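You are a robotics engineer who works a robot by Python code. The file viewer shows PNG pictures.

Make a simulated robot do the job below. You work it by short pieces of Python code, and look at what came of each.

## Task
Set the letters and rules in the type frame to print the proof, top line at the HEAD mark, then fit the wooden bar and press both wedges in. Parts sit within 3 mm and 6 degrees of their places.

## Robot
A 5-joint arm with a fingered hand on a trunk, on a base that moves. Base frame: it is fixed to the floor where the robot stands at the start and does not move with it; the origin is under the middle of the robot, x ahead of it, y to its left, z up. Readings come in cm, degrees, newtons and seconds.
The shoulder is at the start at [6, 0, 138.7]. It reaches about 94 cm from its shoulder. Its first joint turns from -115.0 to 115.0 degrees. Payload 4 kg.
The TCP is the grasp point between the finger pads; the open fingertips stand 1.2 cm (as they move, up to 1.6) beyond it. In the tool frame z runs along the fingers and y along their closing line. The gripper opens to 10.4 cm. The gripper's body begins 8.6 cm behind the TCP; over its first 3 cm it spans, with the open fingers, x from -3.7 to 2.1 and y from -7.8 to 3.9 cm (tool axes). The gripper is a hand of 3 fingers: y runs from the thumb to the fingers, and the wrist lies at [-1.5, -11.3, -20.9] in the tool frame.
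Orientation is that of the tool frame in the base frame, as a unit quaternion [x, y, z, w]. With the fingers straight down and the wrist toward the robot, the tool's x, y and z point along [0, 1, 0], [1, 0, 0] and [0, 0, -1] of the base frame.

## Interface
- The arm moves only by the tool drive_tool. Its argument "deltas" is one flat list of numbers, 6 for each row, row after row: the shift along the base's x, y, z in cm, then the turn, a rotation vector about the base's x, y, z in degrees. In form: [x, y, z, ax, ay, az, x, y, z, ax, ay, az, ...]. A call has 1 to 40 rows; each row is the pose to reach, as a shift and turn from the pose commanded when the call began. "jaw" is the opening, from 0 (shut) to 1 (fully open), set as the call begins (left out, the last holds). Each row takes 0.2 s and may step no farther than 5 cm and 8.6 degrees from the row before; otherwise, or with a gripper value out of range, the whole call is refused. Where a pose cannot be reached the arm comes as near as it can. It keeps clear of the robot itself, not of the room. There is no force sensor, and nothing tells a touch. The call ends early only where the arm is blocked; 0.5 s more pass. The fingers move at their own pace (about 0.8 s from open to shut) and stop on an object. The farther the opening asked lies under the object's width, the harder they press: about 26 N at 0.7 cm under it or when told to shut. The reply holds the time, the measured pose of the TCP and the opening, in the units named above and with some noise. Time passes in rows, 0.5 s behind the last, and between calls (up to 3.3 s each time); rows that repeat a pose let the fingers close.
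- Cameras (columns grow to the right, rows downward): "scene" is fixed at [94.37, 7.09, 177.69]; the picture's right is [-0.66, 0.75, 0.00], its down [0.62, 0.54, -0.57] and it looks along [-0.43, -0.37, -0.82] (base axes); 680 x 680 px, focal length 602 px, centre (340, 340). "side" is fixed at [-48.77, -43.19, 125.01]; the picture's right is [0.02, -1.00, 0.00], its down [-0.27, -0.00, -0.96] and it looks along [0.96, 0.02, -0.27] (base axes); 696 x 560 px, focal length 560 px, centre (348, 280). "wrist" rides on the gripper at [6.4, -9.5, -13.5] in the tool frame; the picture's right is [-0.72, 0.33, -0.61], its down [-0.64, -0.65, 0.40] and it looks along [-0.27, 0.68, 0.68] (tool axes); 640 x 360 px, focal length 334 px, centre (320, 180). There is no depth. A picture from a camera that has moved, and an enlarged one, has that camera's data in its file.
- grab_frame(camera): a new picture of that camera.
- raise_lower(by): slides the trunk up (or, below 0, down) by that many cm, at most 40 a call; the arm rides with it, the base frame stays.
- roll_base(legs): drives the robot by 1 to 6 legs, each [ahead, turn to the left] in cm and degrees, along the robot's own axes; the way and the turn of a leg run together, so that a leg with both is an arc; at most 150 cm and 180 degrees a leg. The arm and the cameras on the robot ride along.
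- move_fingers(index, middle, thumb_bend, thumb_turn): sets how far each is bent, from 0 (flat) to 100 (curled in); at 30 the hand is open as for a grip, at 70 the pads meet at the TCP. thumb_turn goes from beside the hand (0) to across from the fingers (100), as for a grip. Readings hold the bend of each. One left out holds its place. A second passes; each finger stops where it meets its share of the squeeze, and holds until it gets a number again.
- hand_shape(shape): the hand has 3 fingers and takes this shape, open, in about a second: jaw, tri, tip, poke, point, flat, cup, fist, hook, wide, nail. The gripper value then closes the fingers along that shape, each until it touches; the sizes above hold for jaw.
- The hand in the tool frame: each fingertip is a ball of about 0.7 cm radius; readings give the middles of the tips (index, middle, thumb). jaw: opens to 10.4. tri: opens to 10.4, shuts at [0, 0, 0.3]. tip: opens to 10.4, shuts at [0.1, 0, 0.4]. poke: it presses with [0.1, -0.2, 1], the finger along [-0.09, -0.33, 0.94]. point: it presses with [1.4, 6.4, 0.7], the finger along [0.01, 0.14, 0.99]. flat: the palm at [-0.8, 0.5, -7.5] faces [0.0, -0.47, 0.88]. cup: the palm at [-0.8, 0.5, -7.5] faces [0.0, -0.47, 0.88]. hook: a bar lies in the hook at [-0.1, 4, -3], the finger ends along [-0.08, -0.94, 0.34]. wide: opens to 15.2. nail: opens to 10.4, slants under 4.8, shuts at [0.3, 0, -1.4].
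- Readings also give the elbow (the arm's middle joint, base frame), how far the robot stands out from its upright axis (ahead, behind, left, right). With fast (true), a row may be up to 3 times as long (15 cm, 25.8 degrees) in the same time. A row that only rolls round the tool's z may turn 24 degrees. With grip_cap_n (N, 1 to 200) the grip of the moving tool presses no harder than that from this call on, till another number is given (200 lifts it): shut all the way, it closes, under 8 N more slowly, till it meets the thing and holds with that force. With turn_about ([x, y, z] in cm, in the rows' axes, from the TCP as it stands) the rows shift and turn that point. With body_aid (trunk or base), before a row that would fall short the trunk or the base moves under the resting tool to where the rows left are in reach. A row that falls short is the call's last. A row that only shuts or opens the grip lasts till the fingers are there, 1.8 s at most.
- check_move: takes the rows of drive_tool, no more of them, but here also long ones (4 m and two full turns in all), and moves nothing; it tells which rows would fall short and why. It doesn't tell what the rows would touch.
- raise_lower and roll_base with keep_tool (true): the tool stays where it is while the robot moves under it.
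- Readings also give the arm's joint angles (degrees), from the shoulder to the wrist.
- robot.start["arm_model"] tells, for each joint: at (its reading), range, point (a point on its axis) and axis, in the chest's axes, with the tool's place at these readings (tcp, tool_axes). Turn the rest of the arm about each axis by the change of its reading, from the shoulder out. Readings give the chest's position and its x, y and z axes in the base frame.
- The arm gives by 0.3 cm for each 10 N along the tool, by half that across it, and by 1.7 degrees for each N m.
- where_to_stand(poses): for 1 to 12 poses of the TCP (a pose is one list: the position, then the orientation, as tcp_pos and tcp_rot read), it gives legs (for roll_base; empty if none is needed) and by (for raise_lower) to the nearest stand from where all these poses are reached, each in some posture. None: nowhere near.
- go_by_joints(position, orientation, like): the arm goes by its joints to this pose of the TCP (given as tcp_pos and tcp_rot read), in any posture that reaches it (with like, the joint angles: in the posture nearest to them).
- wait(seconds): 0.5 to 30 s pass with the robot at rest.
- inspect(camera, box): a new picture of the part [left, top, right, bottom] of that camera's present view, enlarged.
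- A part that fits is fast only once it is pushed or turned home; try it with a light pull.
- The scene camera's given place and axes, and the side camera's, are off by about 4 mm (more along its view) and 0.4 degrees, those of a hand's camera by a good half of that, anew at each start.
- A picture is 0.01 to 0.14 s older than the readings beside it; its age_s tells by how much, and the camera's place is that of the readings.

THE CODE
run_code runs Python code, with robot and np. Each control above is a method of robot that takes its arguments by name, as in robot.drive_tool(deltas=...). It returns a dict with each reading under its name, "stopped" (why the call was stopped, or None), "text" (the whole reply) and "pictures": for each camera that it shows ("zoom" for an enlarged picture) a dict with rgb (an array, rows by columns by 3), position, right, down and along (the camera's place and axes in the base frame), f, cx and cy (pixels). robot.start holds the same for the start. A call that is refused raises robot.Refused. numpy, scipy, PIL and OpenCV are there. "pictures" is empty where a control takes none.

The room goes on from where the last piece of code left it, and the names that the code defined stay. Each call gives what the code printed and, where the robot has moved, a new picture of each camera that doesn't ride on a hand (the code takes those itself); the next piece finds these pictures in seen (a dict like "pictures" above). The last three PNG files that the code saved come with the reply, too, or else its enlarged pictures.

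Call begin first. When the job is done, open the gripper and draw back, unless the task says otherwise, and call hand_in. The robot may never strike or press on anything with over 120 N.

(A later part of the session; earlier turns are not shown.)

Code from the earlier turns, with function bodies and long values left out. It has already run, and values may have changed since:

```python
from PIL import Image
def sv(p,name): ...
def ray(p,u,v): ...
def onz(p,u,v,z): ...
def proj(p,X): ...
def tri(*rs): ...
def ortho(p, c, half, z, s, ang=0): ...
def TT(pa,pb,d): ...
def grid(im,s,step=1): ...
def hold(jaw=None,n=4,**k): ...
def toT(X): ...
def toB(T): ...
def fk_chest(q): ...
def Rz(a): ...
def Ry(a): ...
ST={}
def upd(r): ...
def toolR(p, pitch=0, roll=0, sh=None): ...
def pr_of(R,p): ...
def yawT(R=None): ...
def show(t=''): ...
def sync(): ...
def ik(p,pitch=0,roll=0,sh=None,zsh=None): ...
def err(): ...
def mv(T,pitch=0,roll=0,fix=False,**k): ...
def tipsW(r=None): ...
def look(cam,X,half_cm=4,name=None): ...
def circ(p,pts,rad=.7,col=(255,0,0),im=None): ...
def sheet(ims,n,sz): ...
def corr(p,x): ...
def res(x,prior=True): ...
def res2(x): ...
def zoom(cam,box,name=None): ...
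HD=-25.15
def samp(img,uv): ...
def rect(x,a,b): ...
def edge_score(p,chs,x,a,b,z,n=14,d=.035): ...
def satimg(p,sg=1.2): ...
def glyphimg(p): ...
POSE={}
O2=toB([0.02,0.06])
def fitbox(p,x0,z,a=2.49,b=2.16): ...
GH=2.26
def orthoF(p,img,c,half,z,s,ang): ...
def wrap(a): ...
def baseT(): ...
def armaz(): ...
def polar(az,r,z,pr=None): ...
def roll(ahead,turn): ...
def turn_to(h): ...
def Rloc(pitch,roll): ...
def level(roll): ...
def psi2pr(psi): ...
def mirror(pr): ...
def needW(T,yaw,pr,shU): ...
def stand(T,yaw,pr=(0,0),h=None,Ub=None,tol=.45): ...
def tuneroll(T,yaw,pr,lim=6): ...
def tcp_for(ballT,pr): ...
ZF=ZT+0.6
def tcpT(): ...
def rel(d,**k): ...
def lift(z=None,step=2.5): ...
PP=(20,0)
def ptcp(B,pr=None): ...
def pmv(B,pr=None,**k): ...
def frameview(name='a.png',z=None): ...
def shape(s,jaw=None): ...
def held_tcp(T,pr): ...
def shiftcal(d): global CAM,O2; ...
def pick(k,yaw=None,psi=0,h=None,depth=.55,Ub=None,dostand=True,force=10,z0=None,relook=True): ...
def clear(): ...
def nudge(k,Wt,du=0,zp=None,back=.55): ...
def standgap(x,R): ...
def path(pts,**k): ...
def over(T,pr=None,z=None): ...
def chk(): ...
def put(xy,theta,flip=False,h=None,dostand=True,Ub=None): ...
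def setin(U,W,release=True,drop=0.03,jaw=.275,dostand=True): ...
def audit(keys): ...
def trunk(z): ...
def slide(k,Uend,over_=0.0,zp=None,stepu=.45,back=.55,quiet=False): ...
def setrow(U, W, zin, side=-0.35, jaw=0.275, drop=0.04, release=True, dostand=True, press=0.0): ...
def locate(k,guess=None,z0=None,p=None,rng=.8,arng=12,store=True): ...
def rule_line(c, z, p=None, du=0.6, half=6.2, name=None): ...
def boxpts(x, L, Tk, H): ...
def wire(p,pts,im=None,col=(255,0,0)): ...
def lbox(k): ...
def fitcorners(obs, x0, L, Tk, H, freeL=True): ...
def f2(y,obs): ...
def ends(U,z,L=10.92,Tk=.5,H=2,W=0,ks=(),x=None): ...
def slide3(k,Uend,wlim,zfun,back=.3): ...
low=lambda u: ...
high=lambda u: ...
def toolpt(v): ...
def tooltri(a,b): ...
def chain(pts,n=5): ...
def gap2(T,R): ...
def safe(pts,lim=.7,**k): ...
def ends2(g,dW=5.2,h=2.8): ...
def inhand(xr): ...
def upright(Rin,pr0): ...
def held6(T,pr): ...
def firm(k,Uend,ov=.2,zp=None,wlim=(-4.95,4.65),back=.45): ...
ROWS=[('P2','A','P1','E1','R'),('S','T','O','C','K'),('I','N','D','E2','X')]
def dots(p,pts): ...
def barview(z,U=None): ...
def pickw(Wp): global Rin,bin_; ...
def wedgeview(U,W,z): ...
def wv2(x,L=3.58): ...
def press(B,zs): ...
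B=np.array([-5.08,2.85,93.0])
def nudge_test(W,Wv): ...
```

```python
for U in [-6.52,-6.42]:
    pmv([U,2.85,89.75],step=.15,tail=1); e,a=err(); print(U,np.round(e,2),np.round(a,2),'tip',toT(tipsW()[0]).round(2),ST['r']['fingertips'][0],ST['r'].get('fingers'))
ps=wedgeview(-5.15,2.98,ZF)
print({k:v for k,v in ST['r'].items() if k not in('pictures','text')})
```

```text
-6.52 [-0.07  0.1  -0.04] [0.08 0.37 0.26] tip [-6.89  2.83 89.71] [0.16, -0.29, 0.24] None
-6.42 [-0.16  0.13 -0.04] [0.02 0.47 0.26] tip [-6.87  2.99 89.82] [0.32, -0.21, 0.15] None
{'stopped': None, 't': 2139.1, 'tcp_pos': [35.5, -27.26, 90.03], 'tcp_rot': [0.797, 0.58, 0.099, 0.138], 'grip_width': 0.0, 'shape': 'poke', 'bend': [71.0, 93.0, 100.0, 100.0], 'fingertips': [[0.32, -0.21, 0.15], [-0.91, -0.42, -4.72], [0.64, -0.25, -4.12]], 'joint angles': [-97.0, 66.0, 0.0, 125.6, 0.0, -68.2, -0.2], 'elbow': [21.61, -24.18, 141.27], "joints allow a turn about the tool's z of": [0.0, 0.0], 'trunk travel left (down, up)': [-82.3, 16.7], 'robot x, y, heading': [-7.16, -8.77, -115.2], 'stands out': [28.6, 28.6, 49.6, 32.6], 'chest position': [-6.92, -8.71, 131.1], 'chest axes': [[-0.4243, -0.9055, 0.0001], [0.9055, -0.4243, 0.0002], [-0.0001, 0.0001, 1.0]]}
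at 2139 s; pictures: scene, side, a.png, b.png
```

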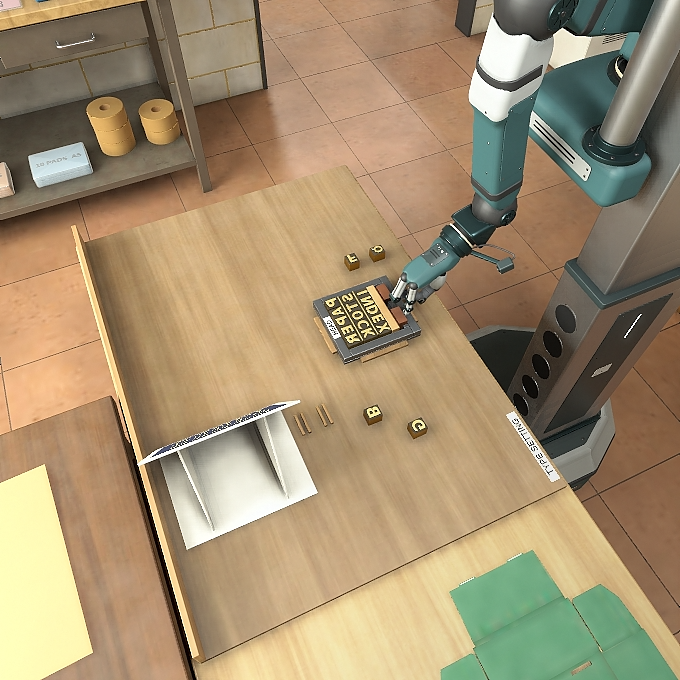

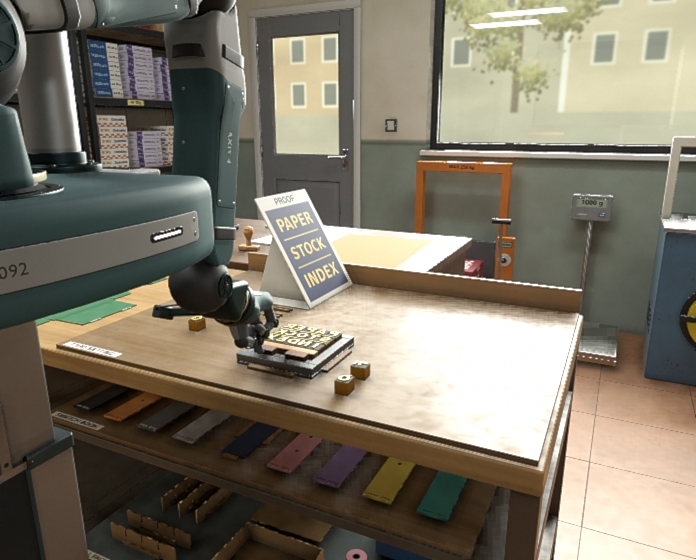

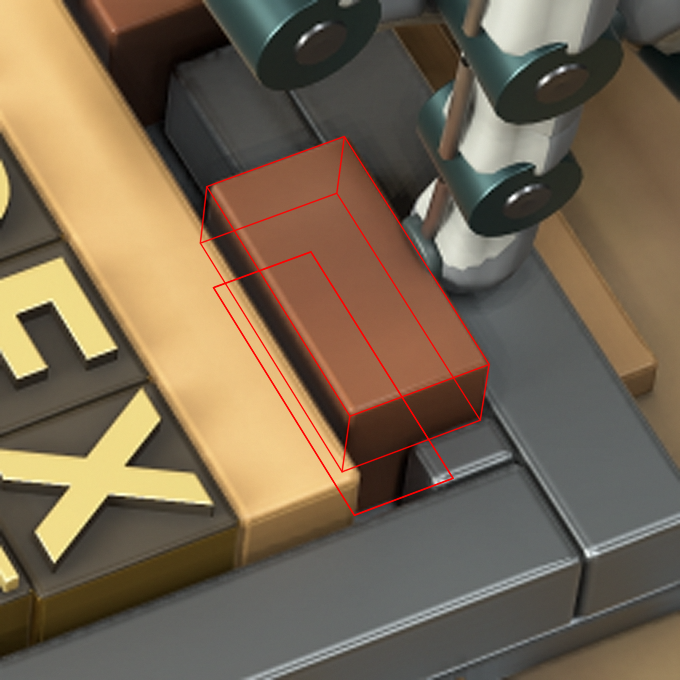

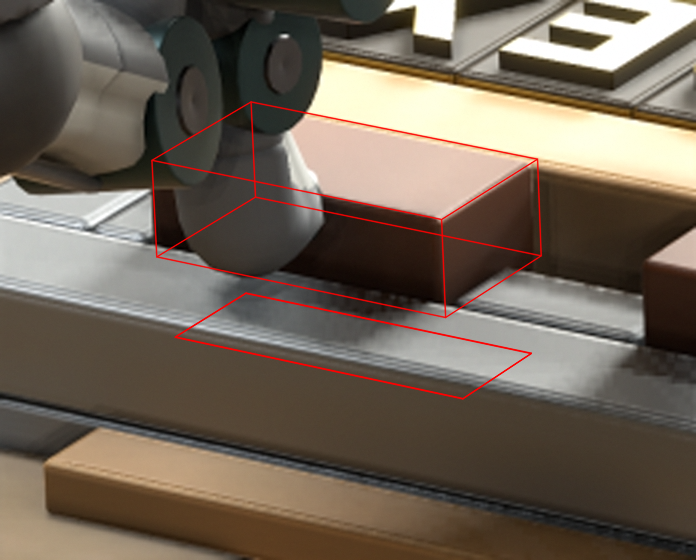

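```python
pmv([-7.6,2.85,89.8],step=.3); pmv([-7.6,2.85,92],step=.7)
p0,ps=nudge_test(-3.15,-3.02); Image.open('a.png').save('c.png')
for U in [-6.52,-6.42]:
    pmv([U,-3.15,89.75],step=.15,tail=1); e,a=err(); print(U,np.round(e,2),np.round(a,2),'tip',toT(tipsW()[0]).round(2),ST['r']['fingertips'][0],ST['r']['bend'])
ps=wedgeview(-5.15,-3.02,ZF)
```

```text
tip [-7.83 -3.24 89.74]
-7.1 [-0.19 -0.05 -0.16] tip [-7.31 -3.19 89.64] [0.28, -0.07, 0.26]
-6.85 [-0.17 -0.06 -0.13] tip [-7.04 -3.2  89.67] [0.28, -0.07, 0.26]
-6.65 [-0.19 -0.1  -0.19] tip [-6.84 -3.24 89.61] [0.28, -0.07, 0.26]
-6.52 [-0.09 -0.15 -0.21] [-0.26  0.18 -0.07] tip [-6.69 -3.22 89.65] [0.31, -0.14, 0.17] [71.0, 93.0, 100.0, 100.0]
-6.42 [-0.21 -0.01 -0.07] [-0.26  0.18 -0.08] tip [-6.73 -3.29 89.74] [0.16, -0.13, 0.23] [71.0, 93.0, 100.0, 100.0]
at 2150 s; pictures: scene, side, c.png, a.png, b.png
```

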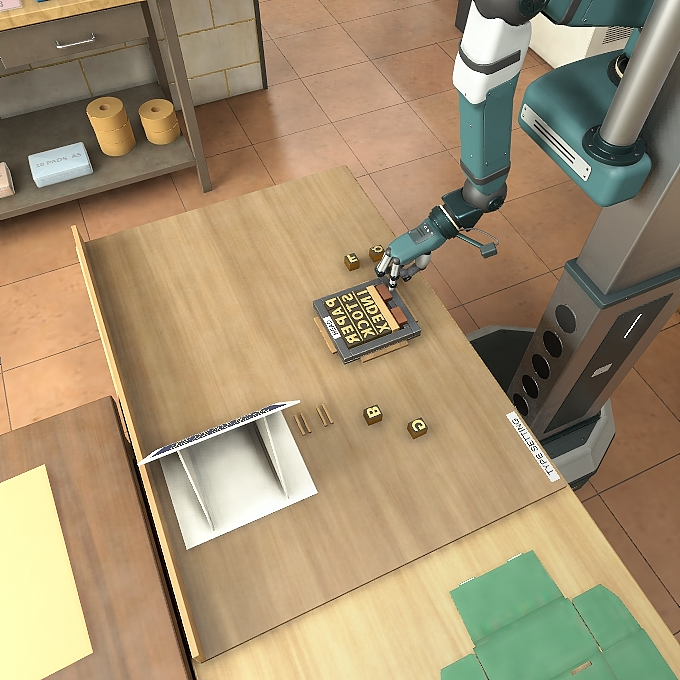

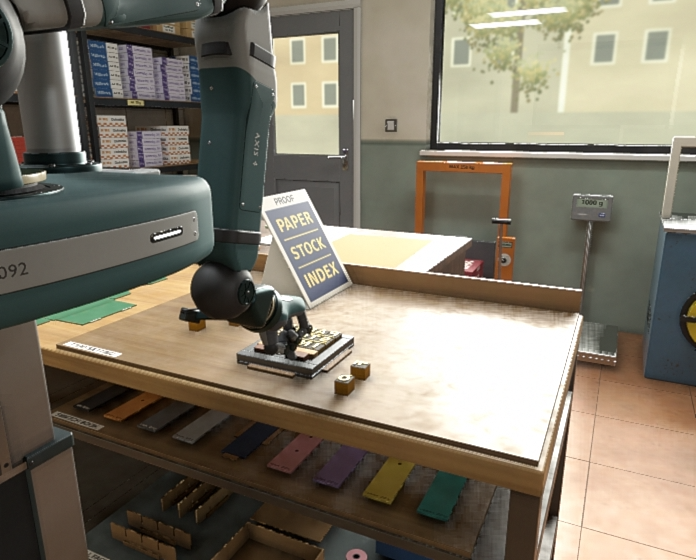

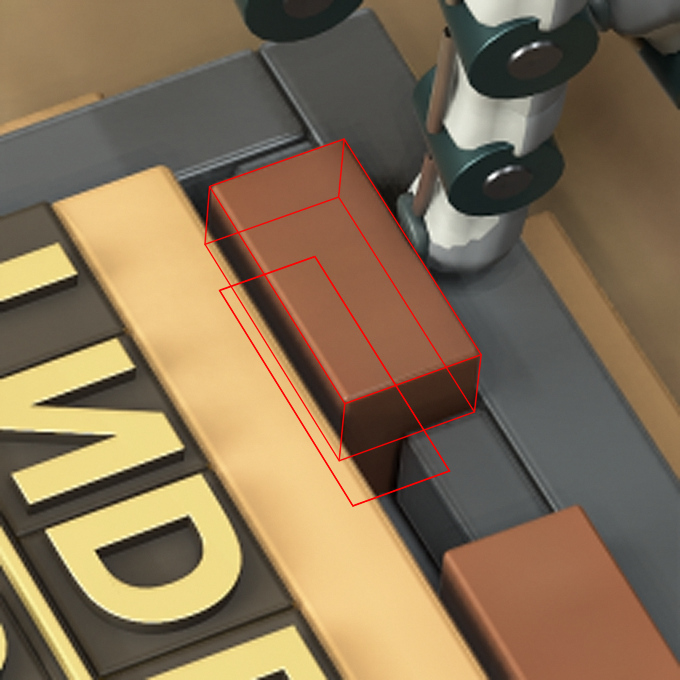

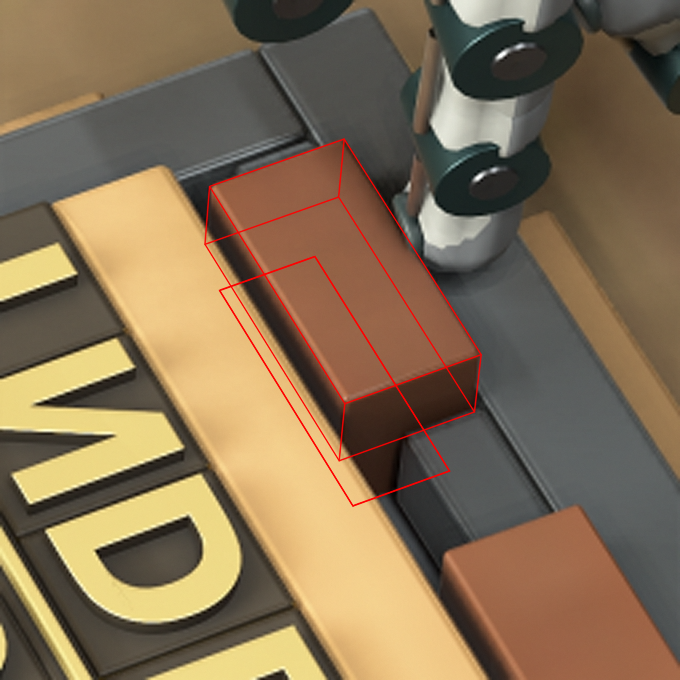

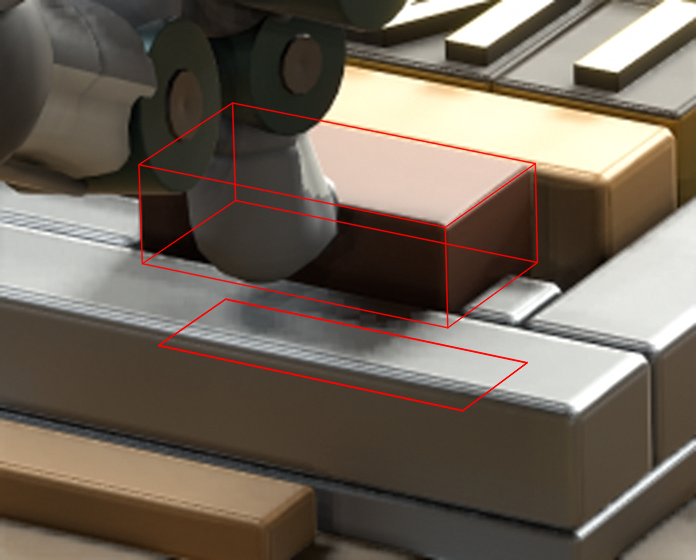

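```python
for U in [-6.3,-6.2]:
    pmv([U,-3.15,89.75],step=.15,tail=1); e,a=err(); print(U,np.round(e,2),np.round(a,2),'tip',toT(tipsW()[0]).round(2),ST['r']['fingertips'][0],ST['r']['bend'])
ps=wedgeview(-5.15,-3.02,ZF)
pmv([-7.6,-3.15,89.8],step=.3); pmv([-7.6,-3.15,92],step=.7); lift(98); clear(); show()
frameview('c.png')
```

```text
-6.3 [-0.29  0.02 -0.05] [-0.18  0.26  0.19] tip [-6.76 -3.2  89.78] [0.25, -0.18, 0.19] [72.0, 93.0, 100.0, 100.0]
-6.2 [-0.29  0.11 -0.13] [-0.21  0.1   0.18] tip [-6.5  -3.22 89.65] [0.15, -0.01, 0.3] [71.0, 93.0, 100.0, 100.0]
 tcpT [ -5.8  -26.49  97.9 ] yaw -26.9 pitch -0.2 roll 0.2 q [-63.2  46.1 117.5 -20.4   0.2] base [-52.89   1.45 130.99] -90.0 w 0.0 t 2158.7
at 2159 s; pictures: scene, side, a.png, b.png, c.png
```

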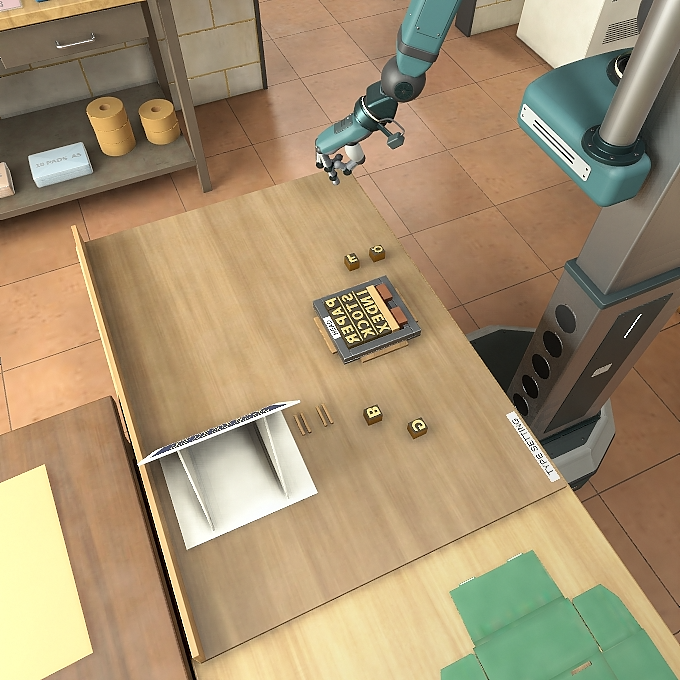

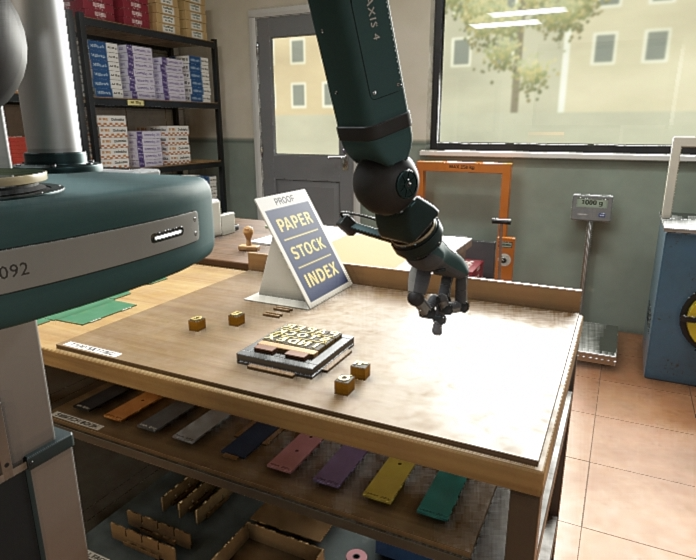

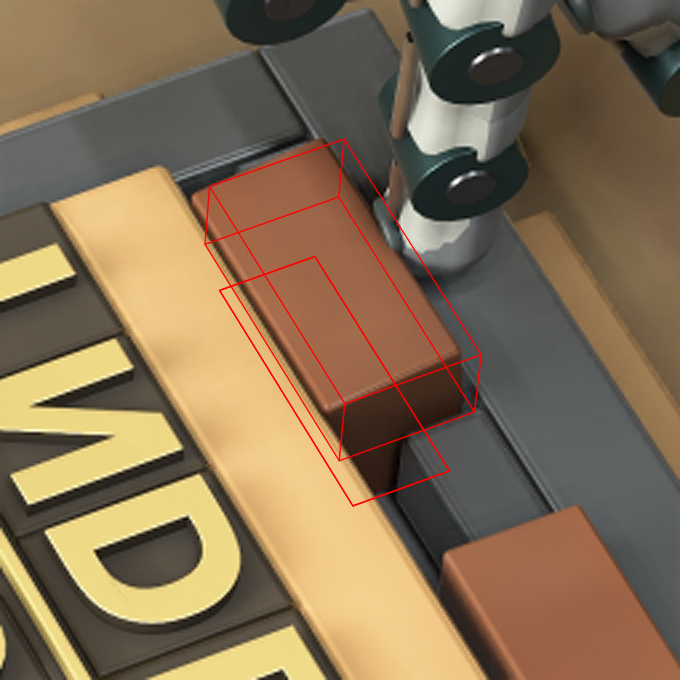

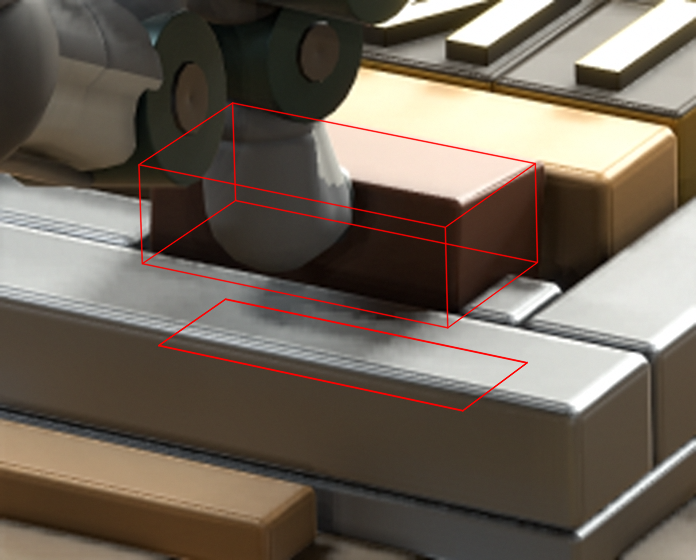

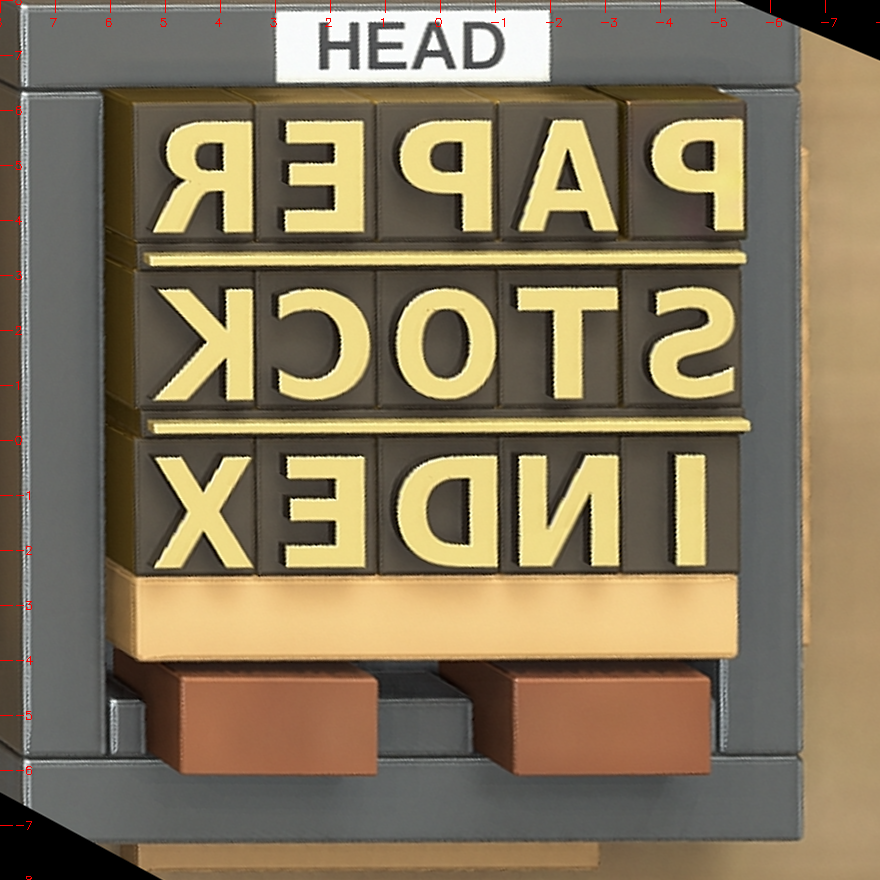

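```python
ps=wedgeview(-5.15,-3.02,ZF); Image.open('a.png').save('c.png')
B=np.array([-5.1,-3.15,92.0])
over(ptcp(B,PP),PP,z=97)
pmv(B+[0,0,1.5],step=1.5); pmv(B+[0,0,-1.0],step=.5,fix=True); show(); print(toT(tipsW()[0]).round(2))
press(B,[90.5,90.2,89.9,89.6,89.3]); upd(hold(None,3))
pmv([B[0],B[1],90.6],step=.25); pmv([B[0],B[1],94],step=1,tail=1); show()
ps=wedgeview(-5.15,-3.02,ZF)
```

```text
tcpT [-5.16 -3.51 91.28] yaw -0.4 pitch 20.0 roll -0.1 q [-89.5  63.6 126.  -66.6  -0.1] base [-52.89   1.43 130.99] -90.0 w 0.0 t 2164.8
[-4.97 -3.3  90.99]
90.5 err [-0.05 -0.07  0.07] [-0.09 -0.09  0.03] tip [-5.   -3.22 90.6 ] [0.21, 0.08, 0.34] None
90.2 err [-0.05  0.04  0.06] [-0.21 -0.08 -0.24] tip [-5.05 -3.12 90.29] [0.21, 0.08, 0.34] None
89.9 err [-0.06  0.05  0.27] [-0.11 -0.28 -0.14] tip [-5.06 -3.12 90.2 ] [0.21, 0.08, 0.34] None
89.6 err [-0.04  0.05  0.6 ] [-0.18 -0.59 -0.12] tip [-5.04 -3.11 90.23] [0.21, 0.08, 0.34] None
89.3 err [-0.08  0.08  0.88] [-0.3  -0.82 -0.08] tip [-5.09 -3.1  90.21] [0.21, 0.08, 0.34] None
 tcpT [-5.25 -3.39 94.27] yaw -0.5 pitch 20.0 roll -0.1 q [-89.4  58.1 129.4 -64.5  -0.1] base [-52.83   1.69 130.99] -90.0 w 0.0 t 2173.2
at 2173 s; pictures: scene, side, c.png, a.png, b.png
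```

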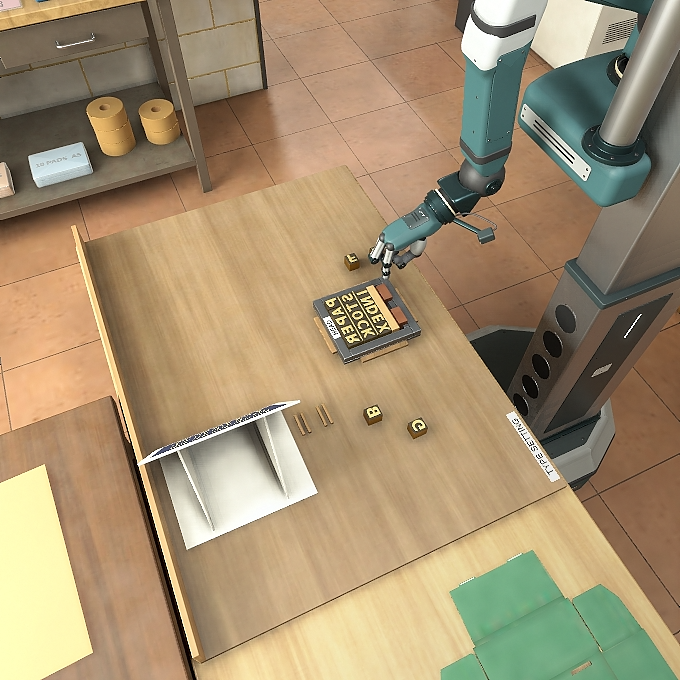

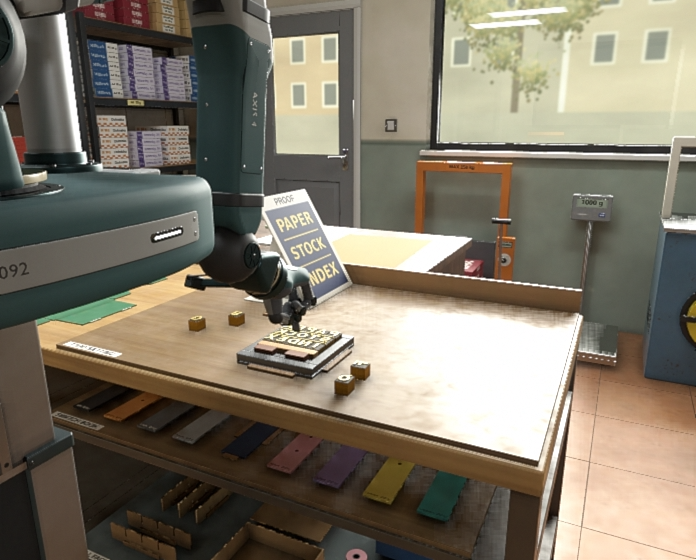

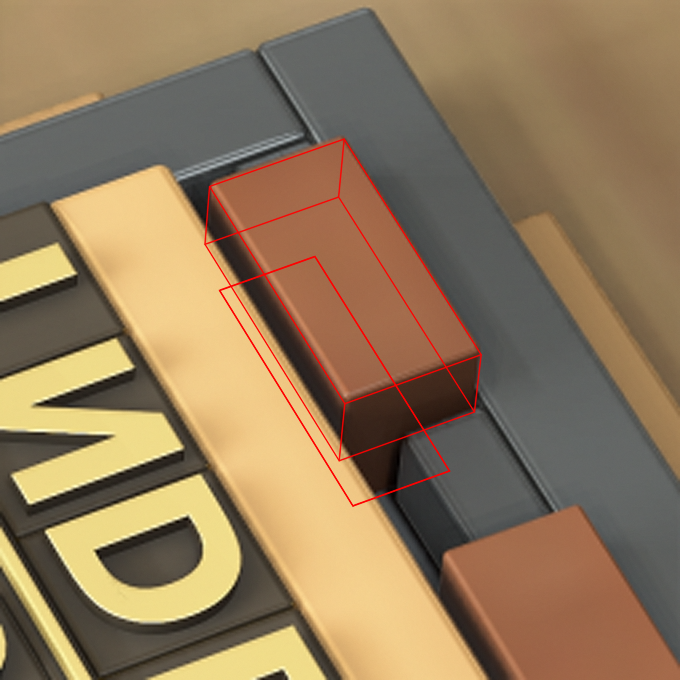

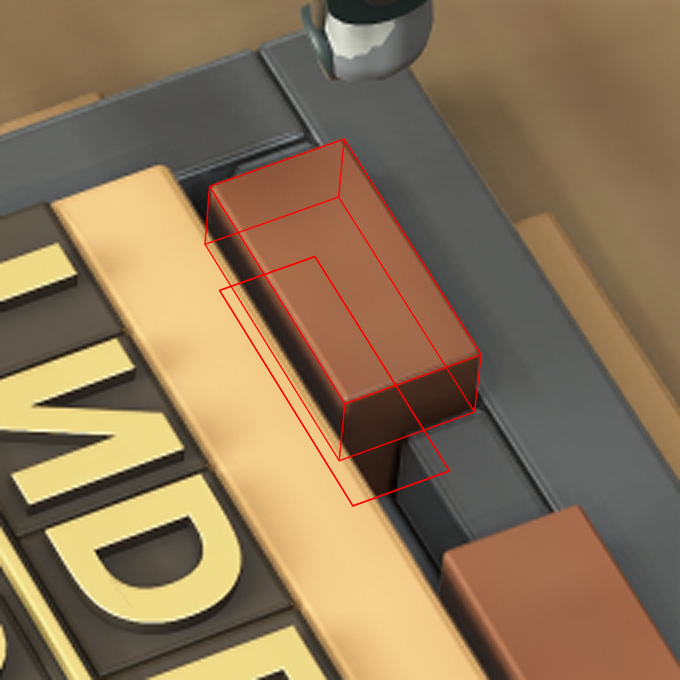

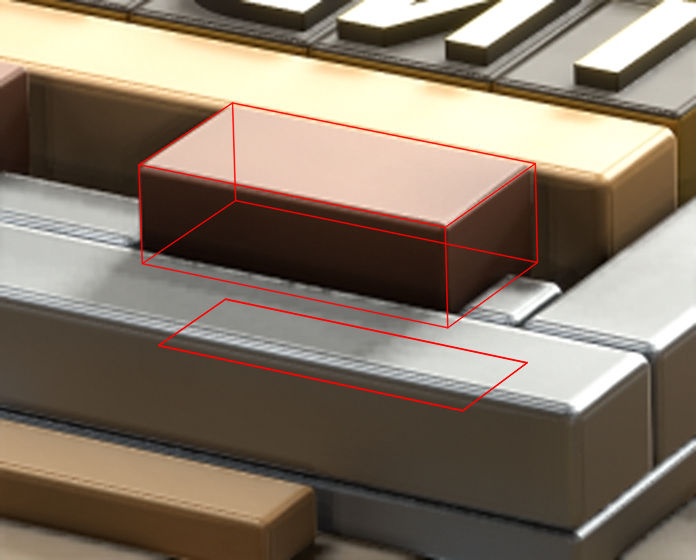

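```python
B=np.array([-5.2,2.85,94.0])
pmv(B,step=1.5); pmv([B[0],B[1],91.0],step=.5,fix=True); print(toT(tipsW()[0]).round(2))
press(B,[90.4,90.0,89.65,89.35]); upd(hold(None,3))
pmv([B[0],B[1],90.6],step=.25); pmv([B[0],B[1],94],step=1,tail=1); lift(98); clear(); show()
ps=wedgeview(-5.15,2.98,ZF)
print(ROWS)
```

```text
[-5.67  2.89 90.97]
90.4 err [-0.29  0.01 -0.22] [-0.11  0.14  0.19] tip [-5.78  2.83 90.29] [0.33, -0.27, 0.12] None
90.0 err [-0.13  0.01  0.33] [ 0.   -0.06  0.28] tip [-5.47  2.77 90.41] [0.19, -0.14, 0.2] None
89.65 err [-0.3   0.11  0.59] [-0.15 -0.2  -0.25] tip [-5.54  2.81 90.38] [0.19, 0.0, 0.19] None
89.35 err [-0.04  0.02  0.96] [-0.09 -0.71 -0.18] tip [-5.61  2.92 90.29] [0.31, -0.37, 0.22] None
 tcpT [ -6.01 -26.15  98.11] yaw -26.3 pitch -0.2 roll -0.2 q [-63.5  45.6 118.1 -20.6  -0.1] base [-52.88   1.61 130.96] -90.0 w 0.0 t 2191.1
[('P2', 'A', 'P1', 'E1', 'R'), ('S', 'T', 'O', 'C', 'K'), ('I', 'N', 'D', 'E2', 'X')]
at 2191 s; pictures: scene, side, a.png, b.png
```

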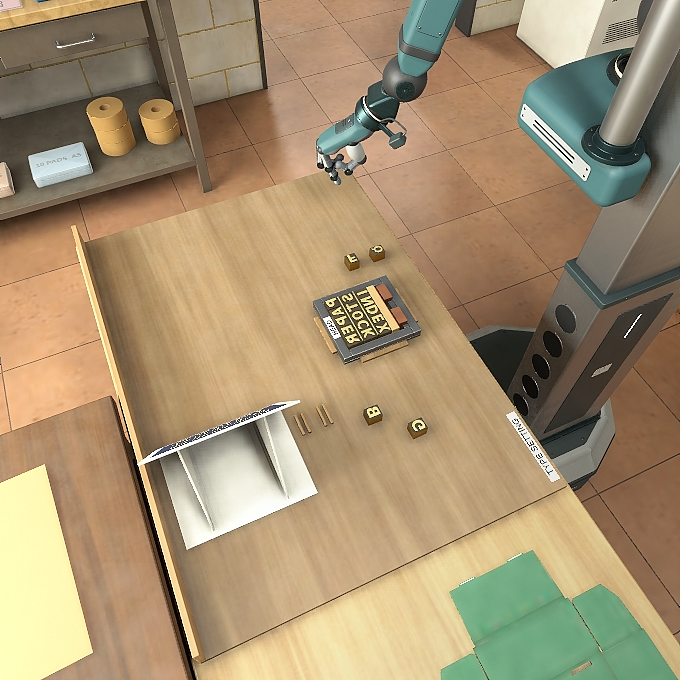

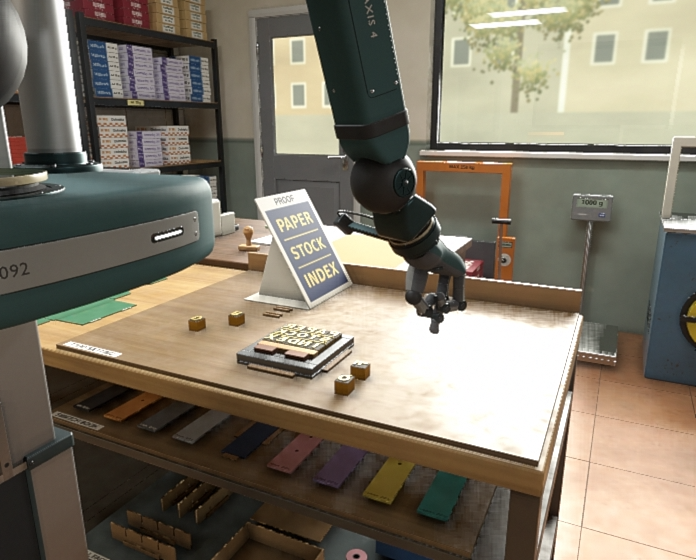

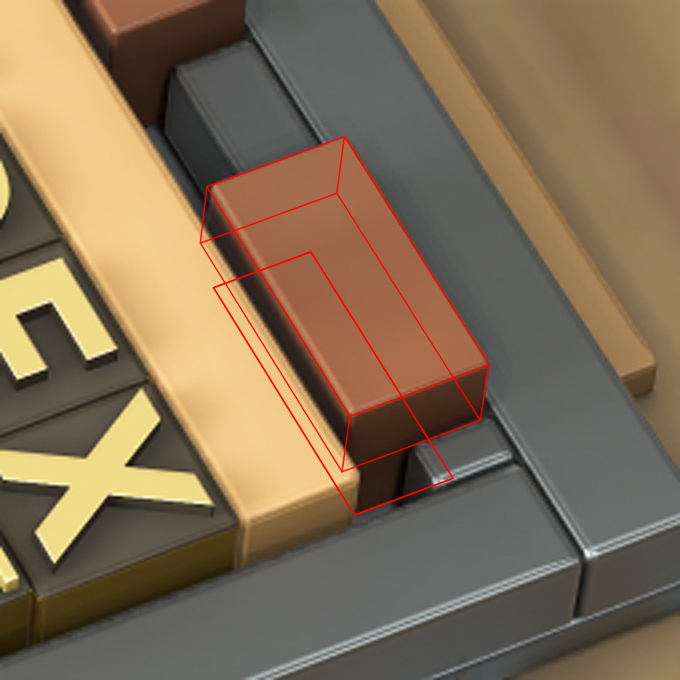

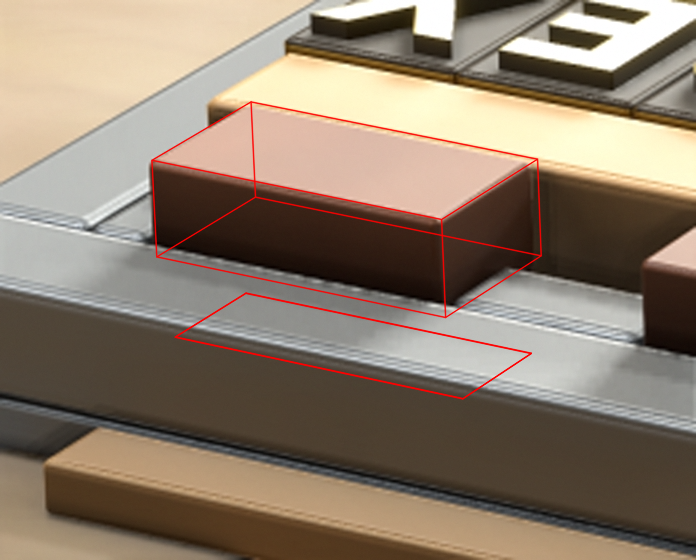

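```python
for row in ROWS:
    for k in row:
        x,s=locate(k,z0=ZF); print(k,np.round(x,2),round(s,3))
print(rule_line([3.35,0],ZF+GH,du=.25)); print(rule_line([.3,0],ZF+GH,du=.25))
audit(['F','Q','B','G'])
p=look('scene',toB([-4,0,89]),6.5)
Image.fromarray(grid(ortho(p,toB([-4,0]),(7,3.2),ZF+1.95,110,HD),110)).save('a.png')
Image.fromarray(grid(ortho(p,toB([-4,0]),(7,3.2),ZF+2.08,110,HD),110)).save('b.png')
Image.fromarray(grid(ortho(p,toB([-4,0]),(7,3.2),88.77,110,HD),110)).save('c.png')
```

```text
P2 [ 4.89 -4.49  0.26] 0.97
A [ 4.88 -2.14  0.22] 0.97
P1 [4.88 0.07 0.61] 0.98
E1 [4.87 2.28 0.04] 0.97
R [4.86 4.48 0.34] 0.97
S [ 1.85 -4.4   0.21] 0.96
T [ 1.84 -2.15  0.07] 0.97
O [1.83 0.07 0.54] 0.98
C [1.82 2.27 0.24] 0.98
K [1.81 4.47 0.16] 0.99
I [-1.18 -4.38  0.02] 0.96
N [-1.2  -2.15  0.15] 0.97
D [-1.2   0.03  0.01] 0.97
E2 [-1.21  2.25  0.33] 0.96
X [-1.22  4.46  0.26] 0.95
{'wl': np.float64(5.44), 'wr': np.float64(-5.36), 'u': np.float64(3.37), 'ang': np.float64(0.26), 'n': 10.8, 'th': 0.18}
{'wl': np.float64(5.36), 'wr': np.float64(-5.44), 'u': np.float64(0.33), 'ang': np.float64(0.27), 'n': 10.8, 'th': 0.18}
F [ 0.    0.   -0.03] 0.97 | Q [0.01 0.   0.01] 0.96 | B [0.01 0.01 0.03] 0.97 | G [ 0.01  0.   -0.14] 0.97 |
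at 2191 s; pictures: a.png, b.png, c.png
```

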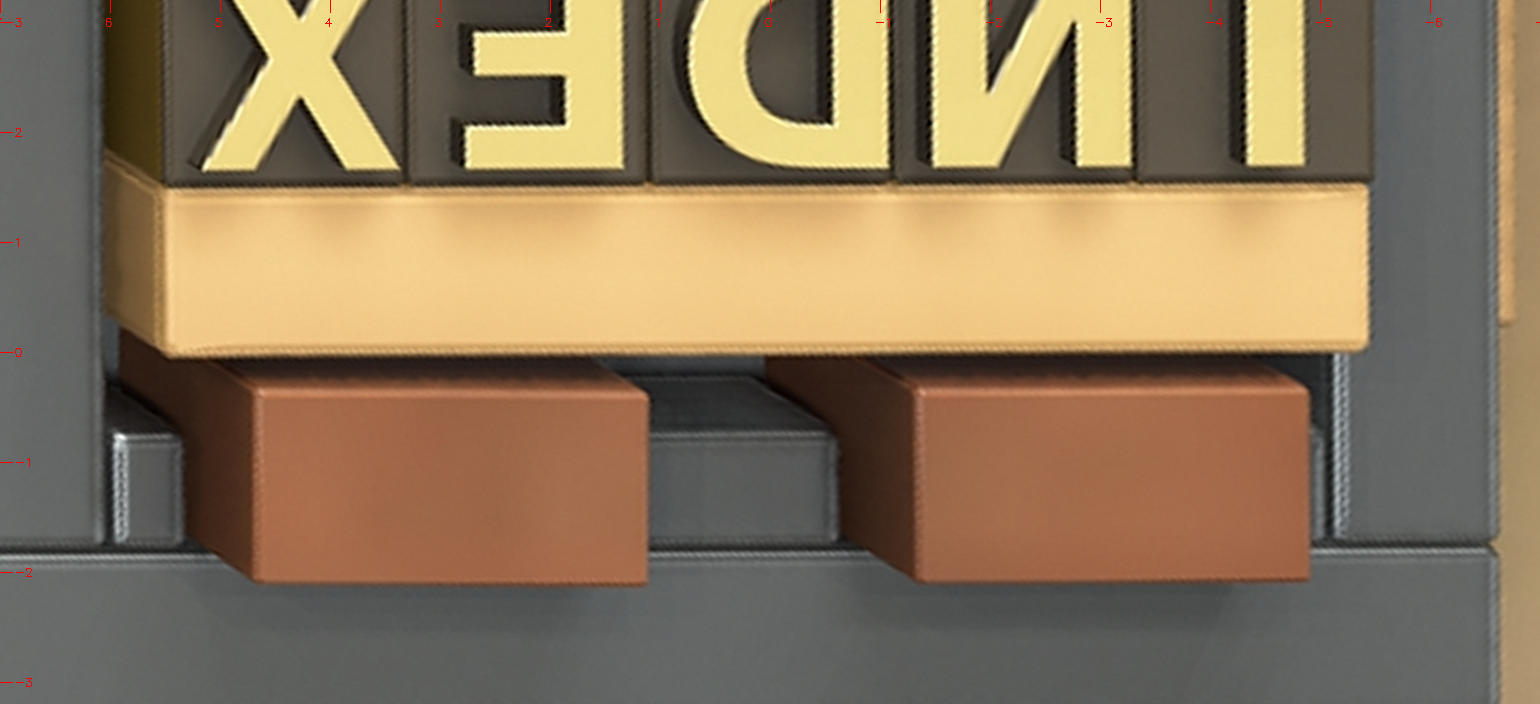

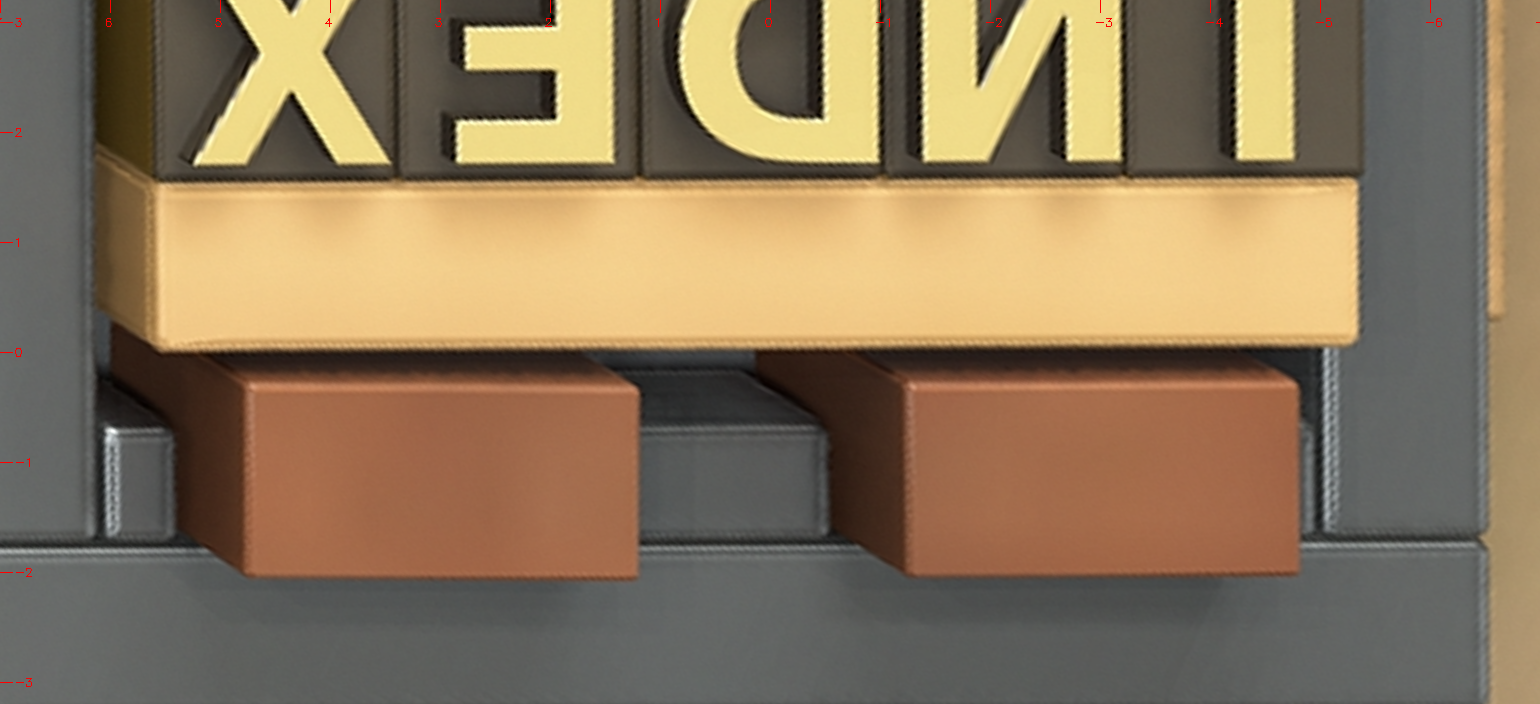

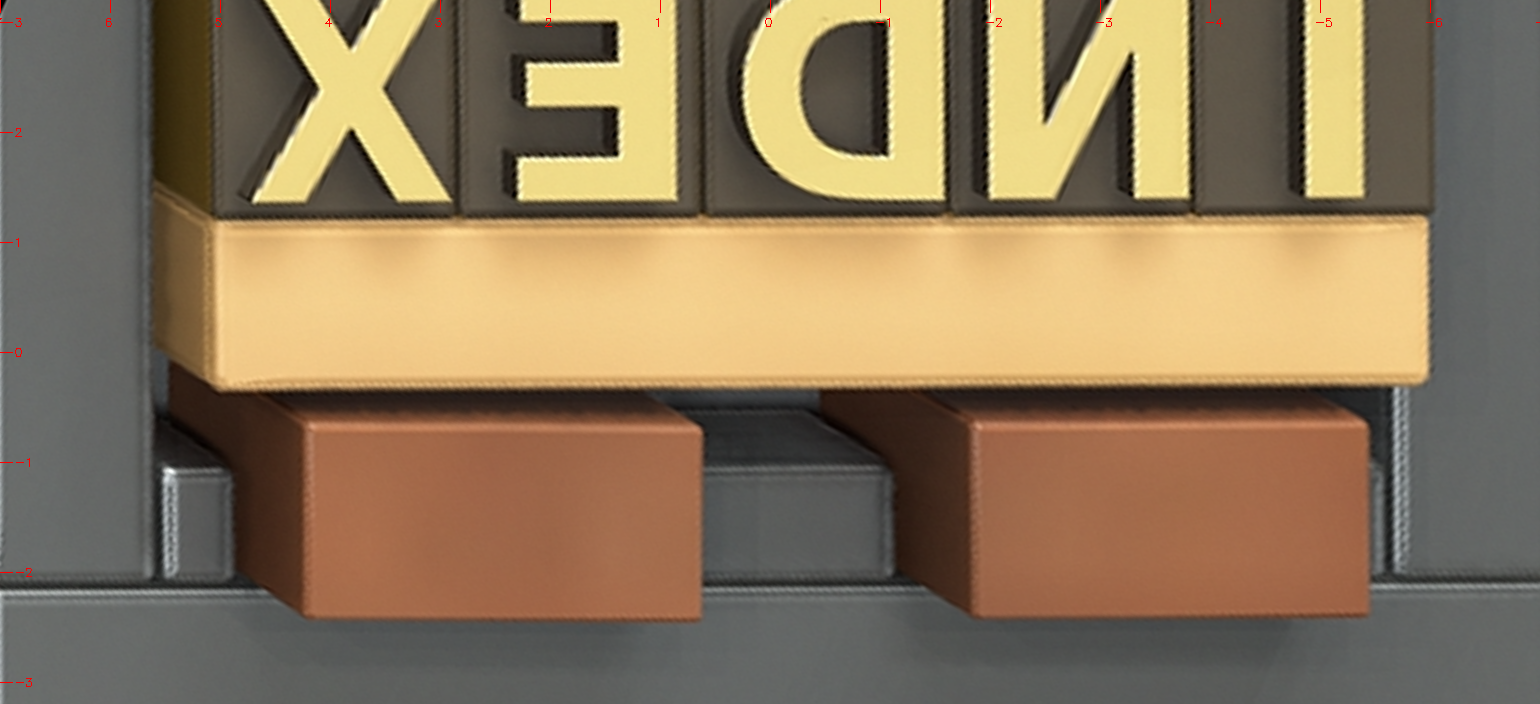

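```python
for k in ['S','X','N','O','I','C','K','D','E1','E2']:
    g=np.array(POSE[k]); x0,s0=locate(k,z0=ZF,store=False); g2=g.copy(); g2[2]+=180
    x,s=locate(k,guess=g2,z0=ZF,store=False); print(k,round(s0,3),'flipped',round(s,3),np.round(x,2))
p=look('scene',toB([0,0,89]),9.5)
im=ortho(p,O2,8,ZF+GH,55,HD)
Image.fromarray(np.ascontiguousarray(np.asarray(im)[:,::-1])).save('a.png')
r=robot.inspect(camera='side',box=[240,180,370,315]); Image.fromarray(r['pictures']['zoom']['rgb']).save('b.png')
r=robot.inspect(camera='side',box=[228,305,368,395]); Image.fromarray(r['pictures']['zoom']['rgb']).save('c.png')
```

```text
S 0.96 flipped 0.9 [   1.87   -4.4  -179.76]
X 0.95 flipped 0.93 [  -1.2     4.47 -179.77]
N 0.97 flipped 0.97 [  -1.19   -2.17 -179.85]
O 0.98 flipped 0.98 [   1.84    0.07 -179.8 ]
I 0.96 flipped 0.96 [  -1.19   -4.36 -179.91]
C 0.98 flipped 0.09 [   1.83    2.55 -179.67]
K 0.99 flipped 0.34 [   1.84    4.03 -179.8 ]
D 0.97 flipped 0.63 [ -1.21  -0.04 179.06]
E1 0.97 flipped 0.5 [   4.88    2.24 -179.9 ]
E2 0.96 flipped 0.5 [  -1.21    2.22 -179.48]
at 2191 s; pictures: a.png, b.png, c.png
```

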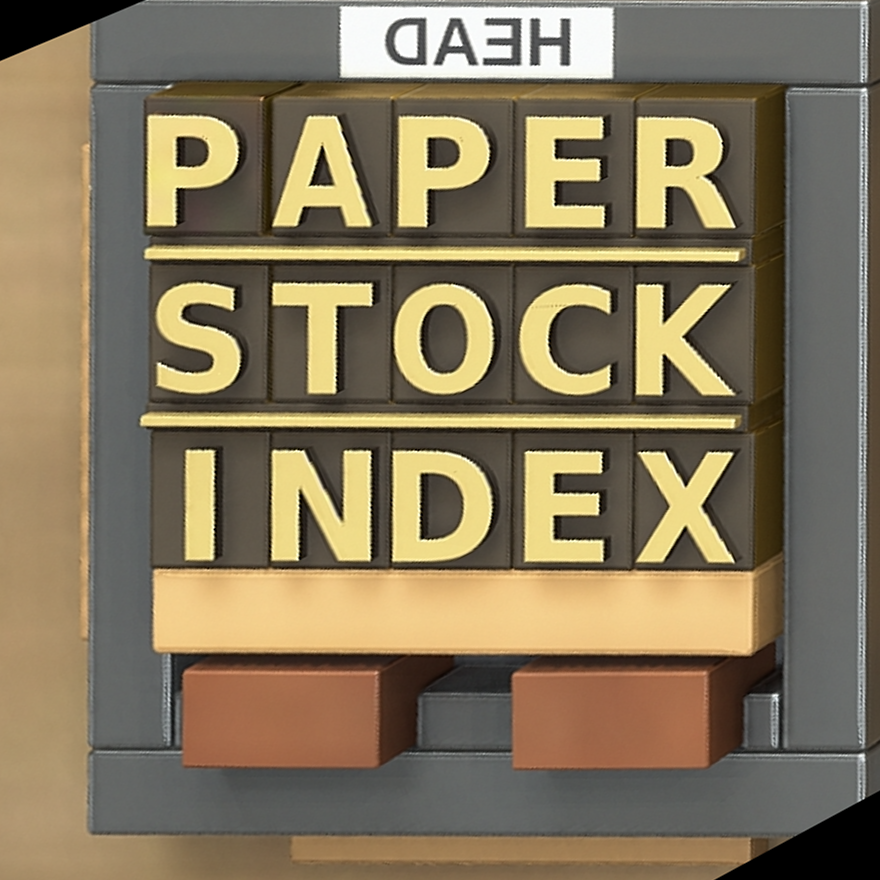

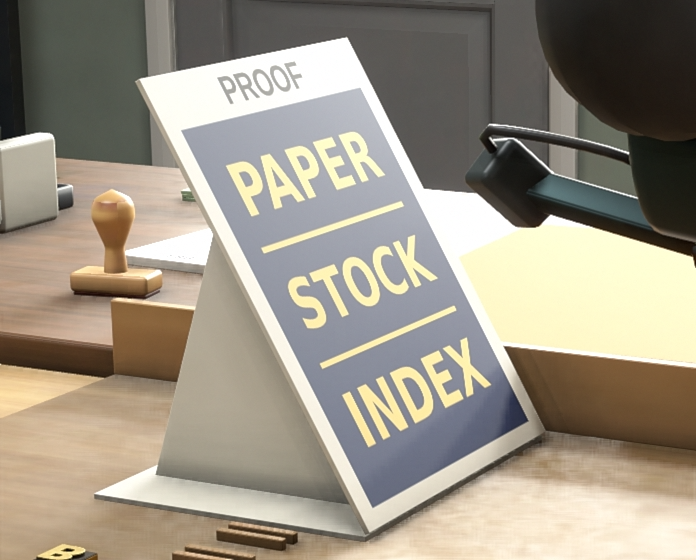

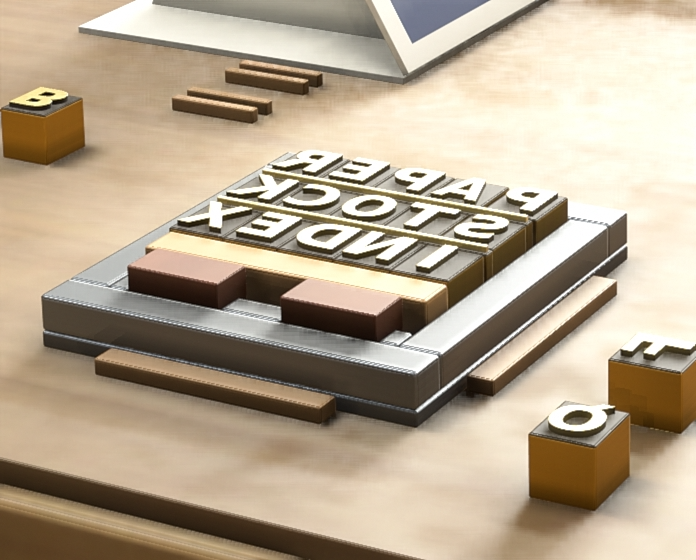

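```python
p1=look('scene',toB([-5.15,-3.02,ZF+.8]),2.8)
print(p0['cx'],p1['cx'],p0['cy'],p1['cy'],p0['f'],p1['f'])
import cv2
def red(p):
    a=p['rgb'].astype(np.float32); return cv2.GaussianBlur((a[...,0]-a[...,1])/(a.sum(2)+30),(0,0),1.5)
A,Bm=red(p0),red(p1)
for (x0,y0,x1,y1) in [(190,150,300,240),(310,330,500,440)]:
    m=np.zeros(A.shape,np.uint8); m[y0:y1,x0:x1]=255
    Wm=np.eye(2,3,dtype=np.float32)
    cc,Wm=cv2.findTransformECC(A,Bm,Wm,cv2.MOTION_TRANSLATION,(3,100,1e-6),m,1)
    print(cc,Wm[:,2], 'px; 1 px = about 0.011 cm')
d=np.abs(p0['rgb'].astype(int)-p1['rgb'].astype(int)).clip(0,60)*4
Image.fromarray(np.hstack([p0['rgb'],d.astype(np.uint8)])).save('a.png')
```

```text
-364.0 -364.0 1044.0 1044.0 9626.2 9626.2
0.9994428974828076 [-0.07  0.47] px; 1 px = about 0.011 cm
0.9988115704203147 [0.31 0.21] px; 1 px = about 0.011 cm
at 2191 s; pictures: a.png
```

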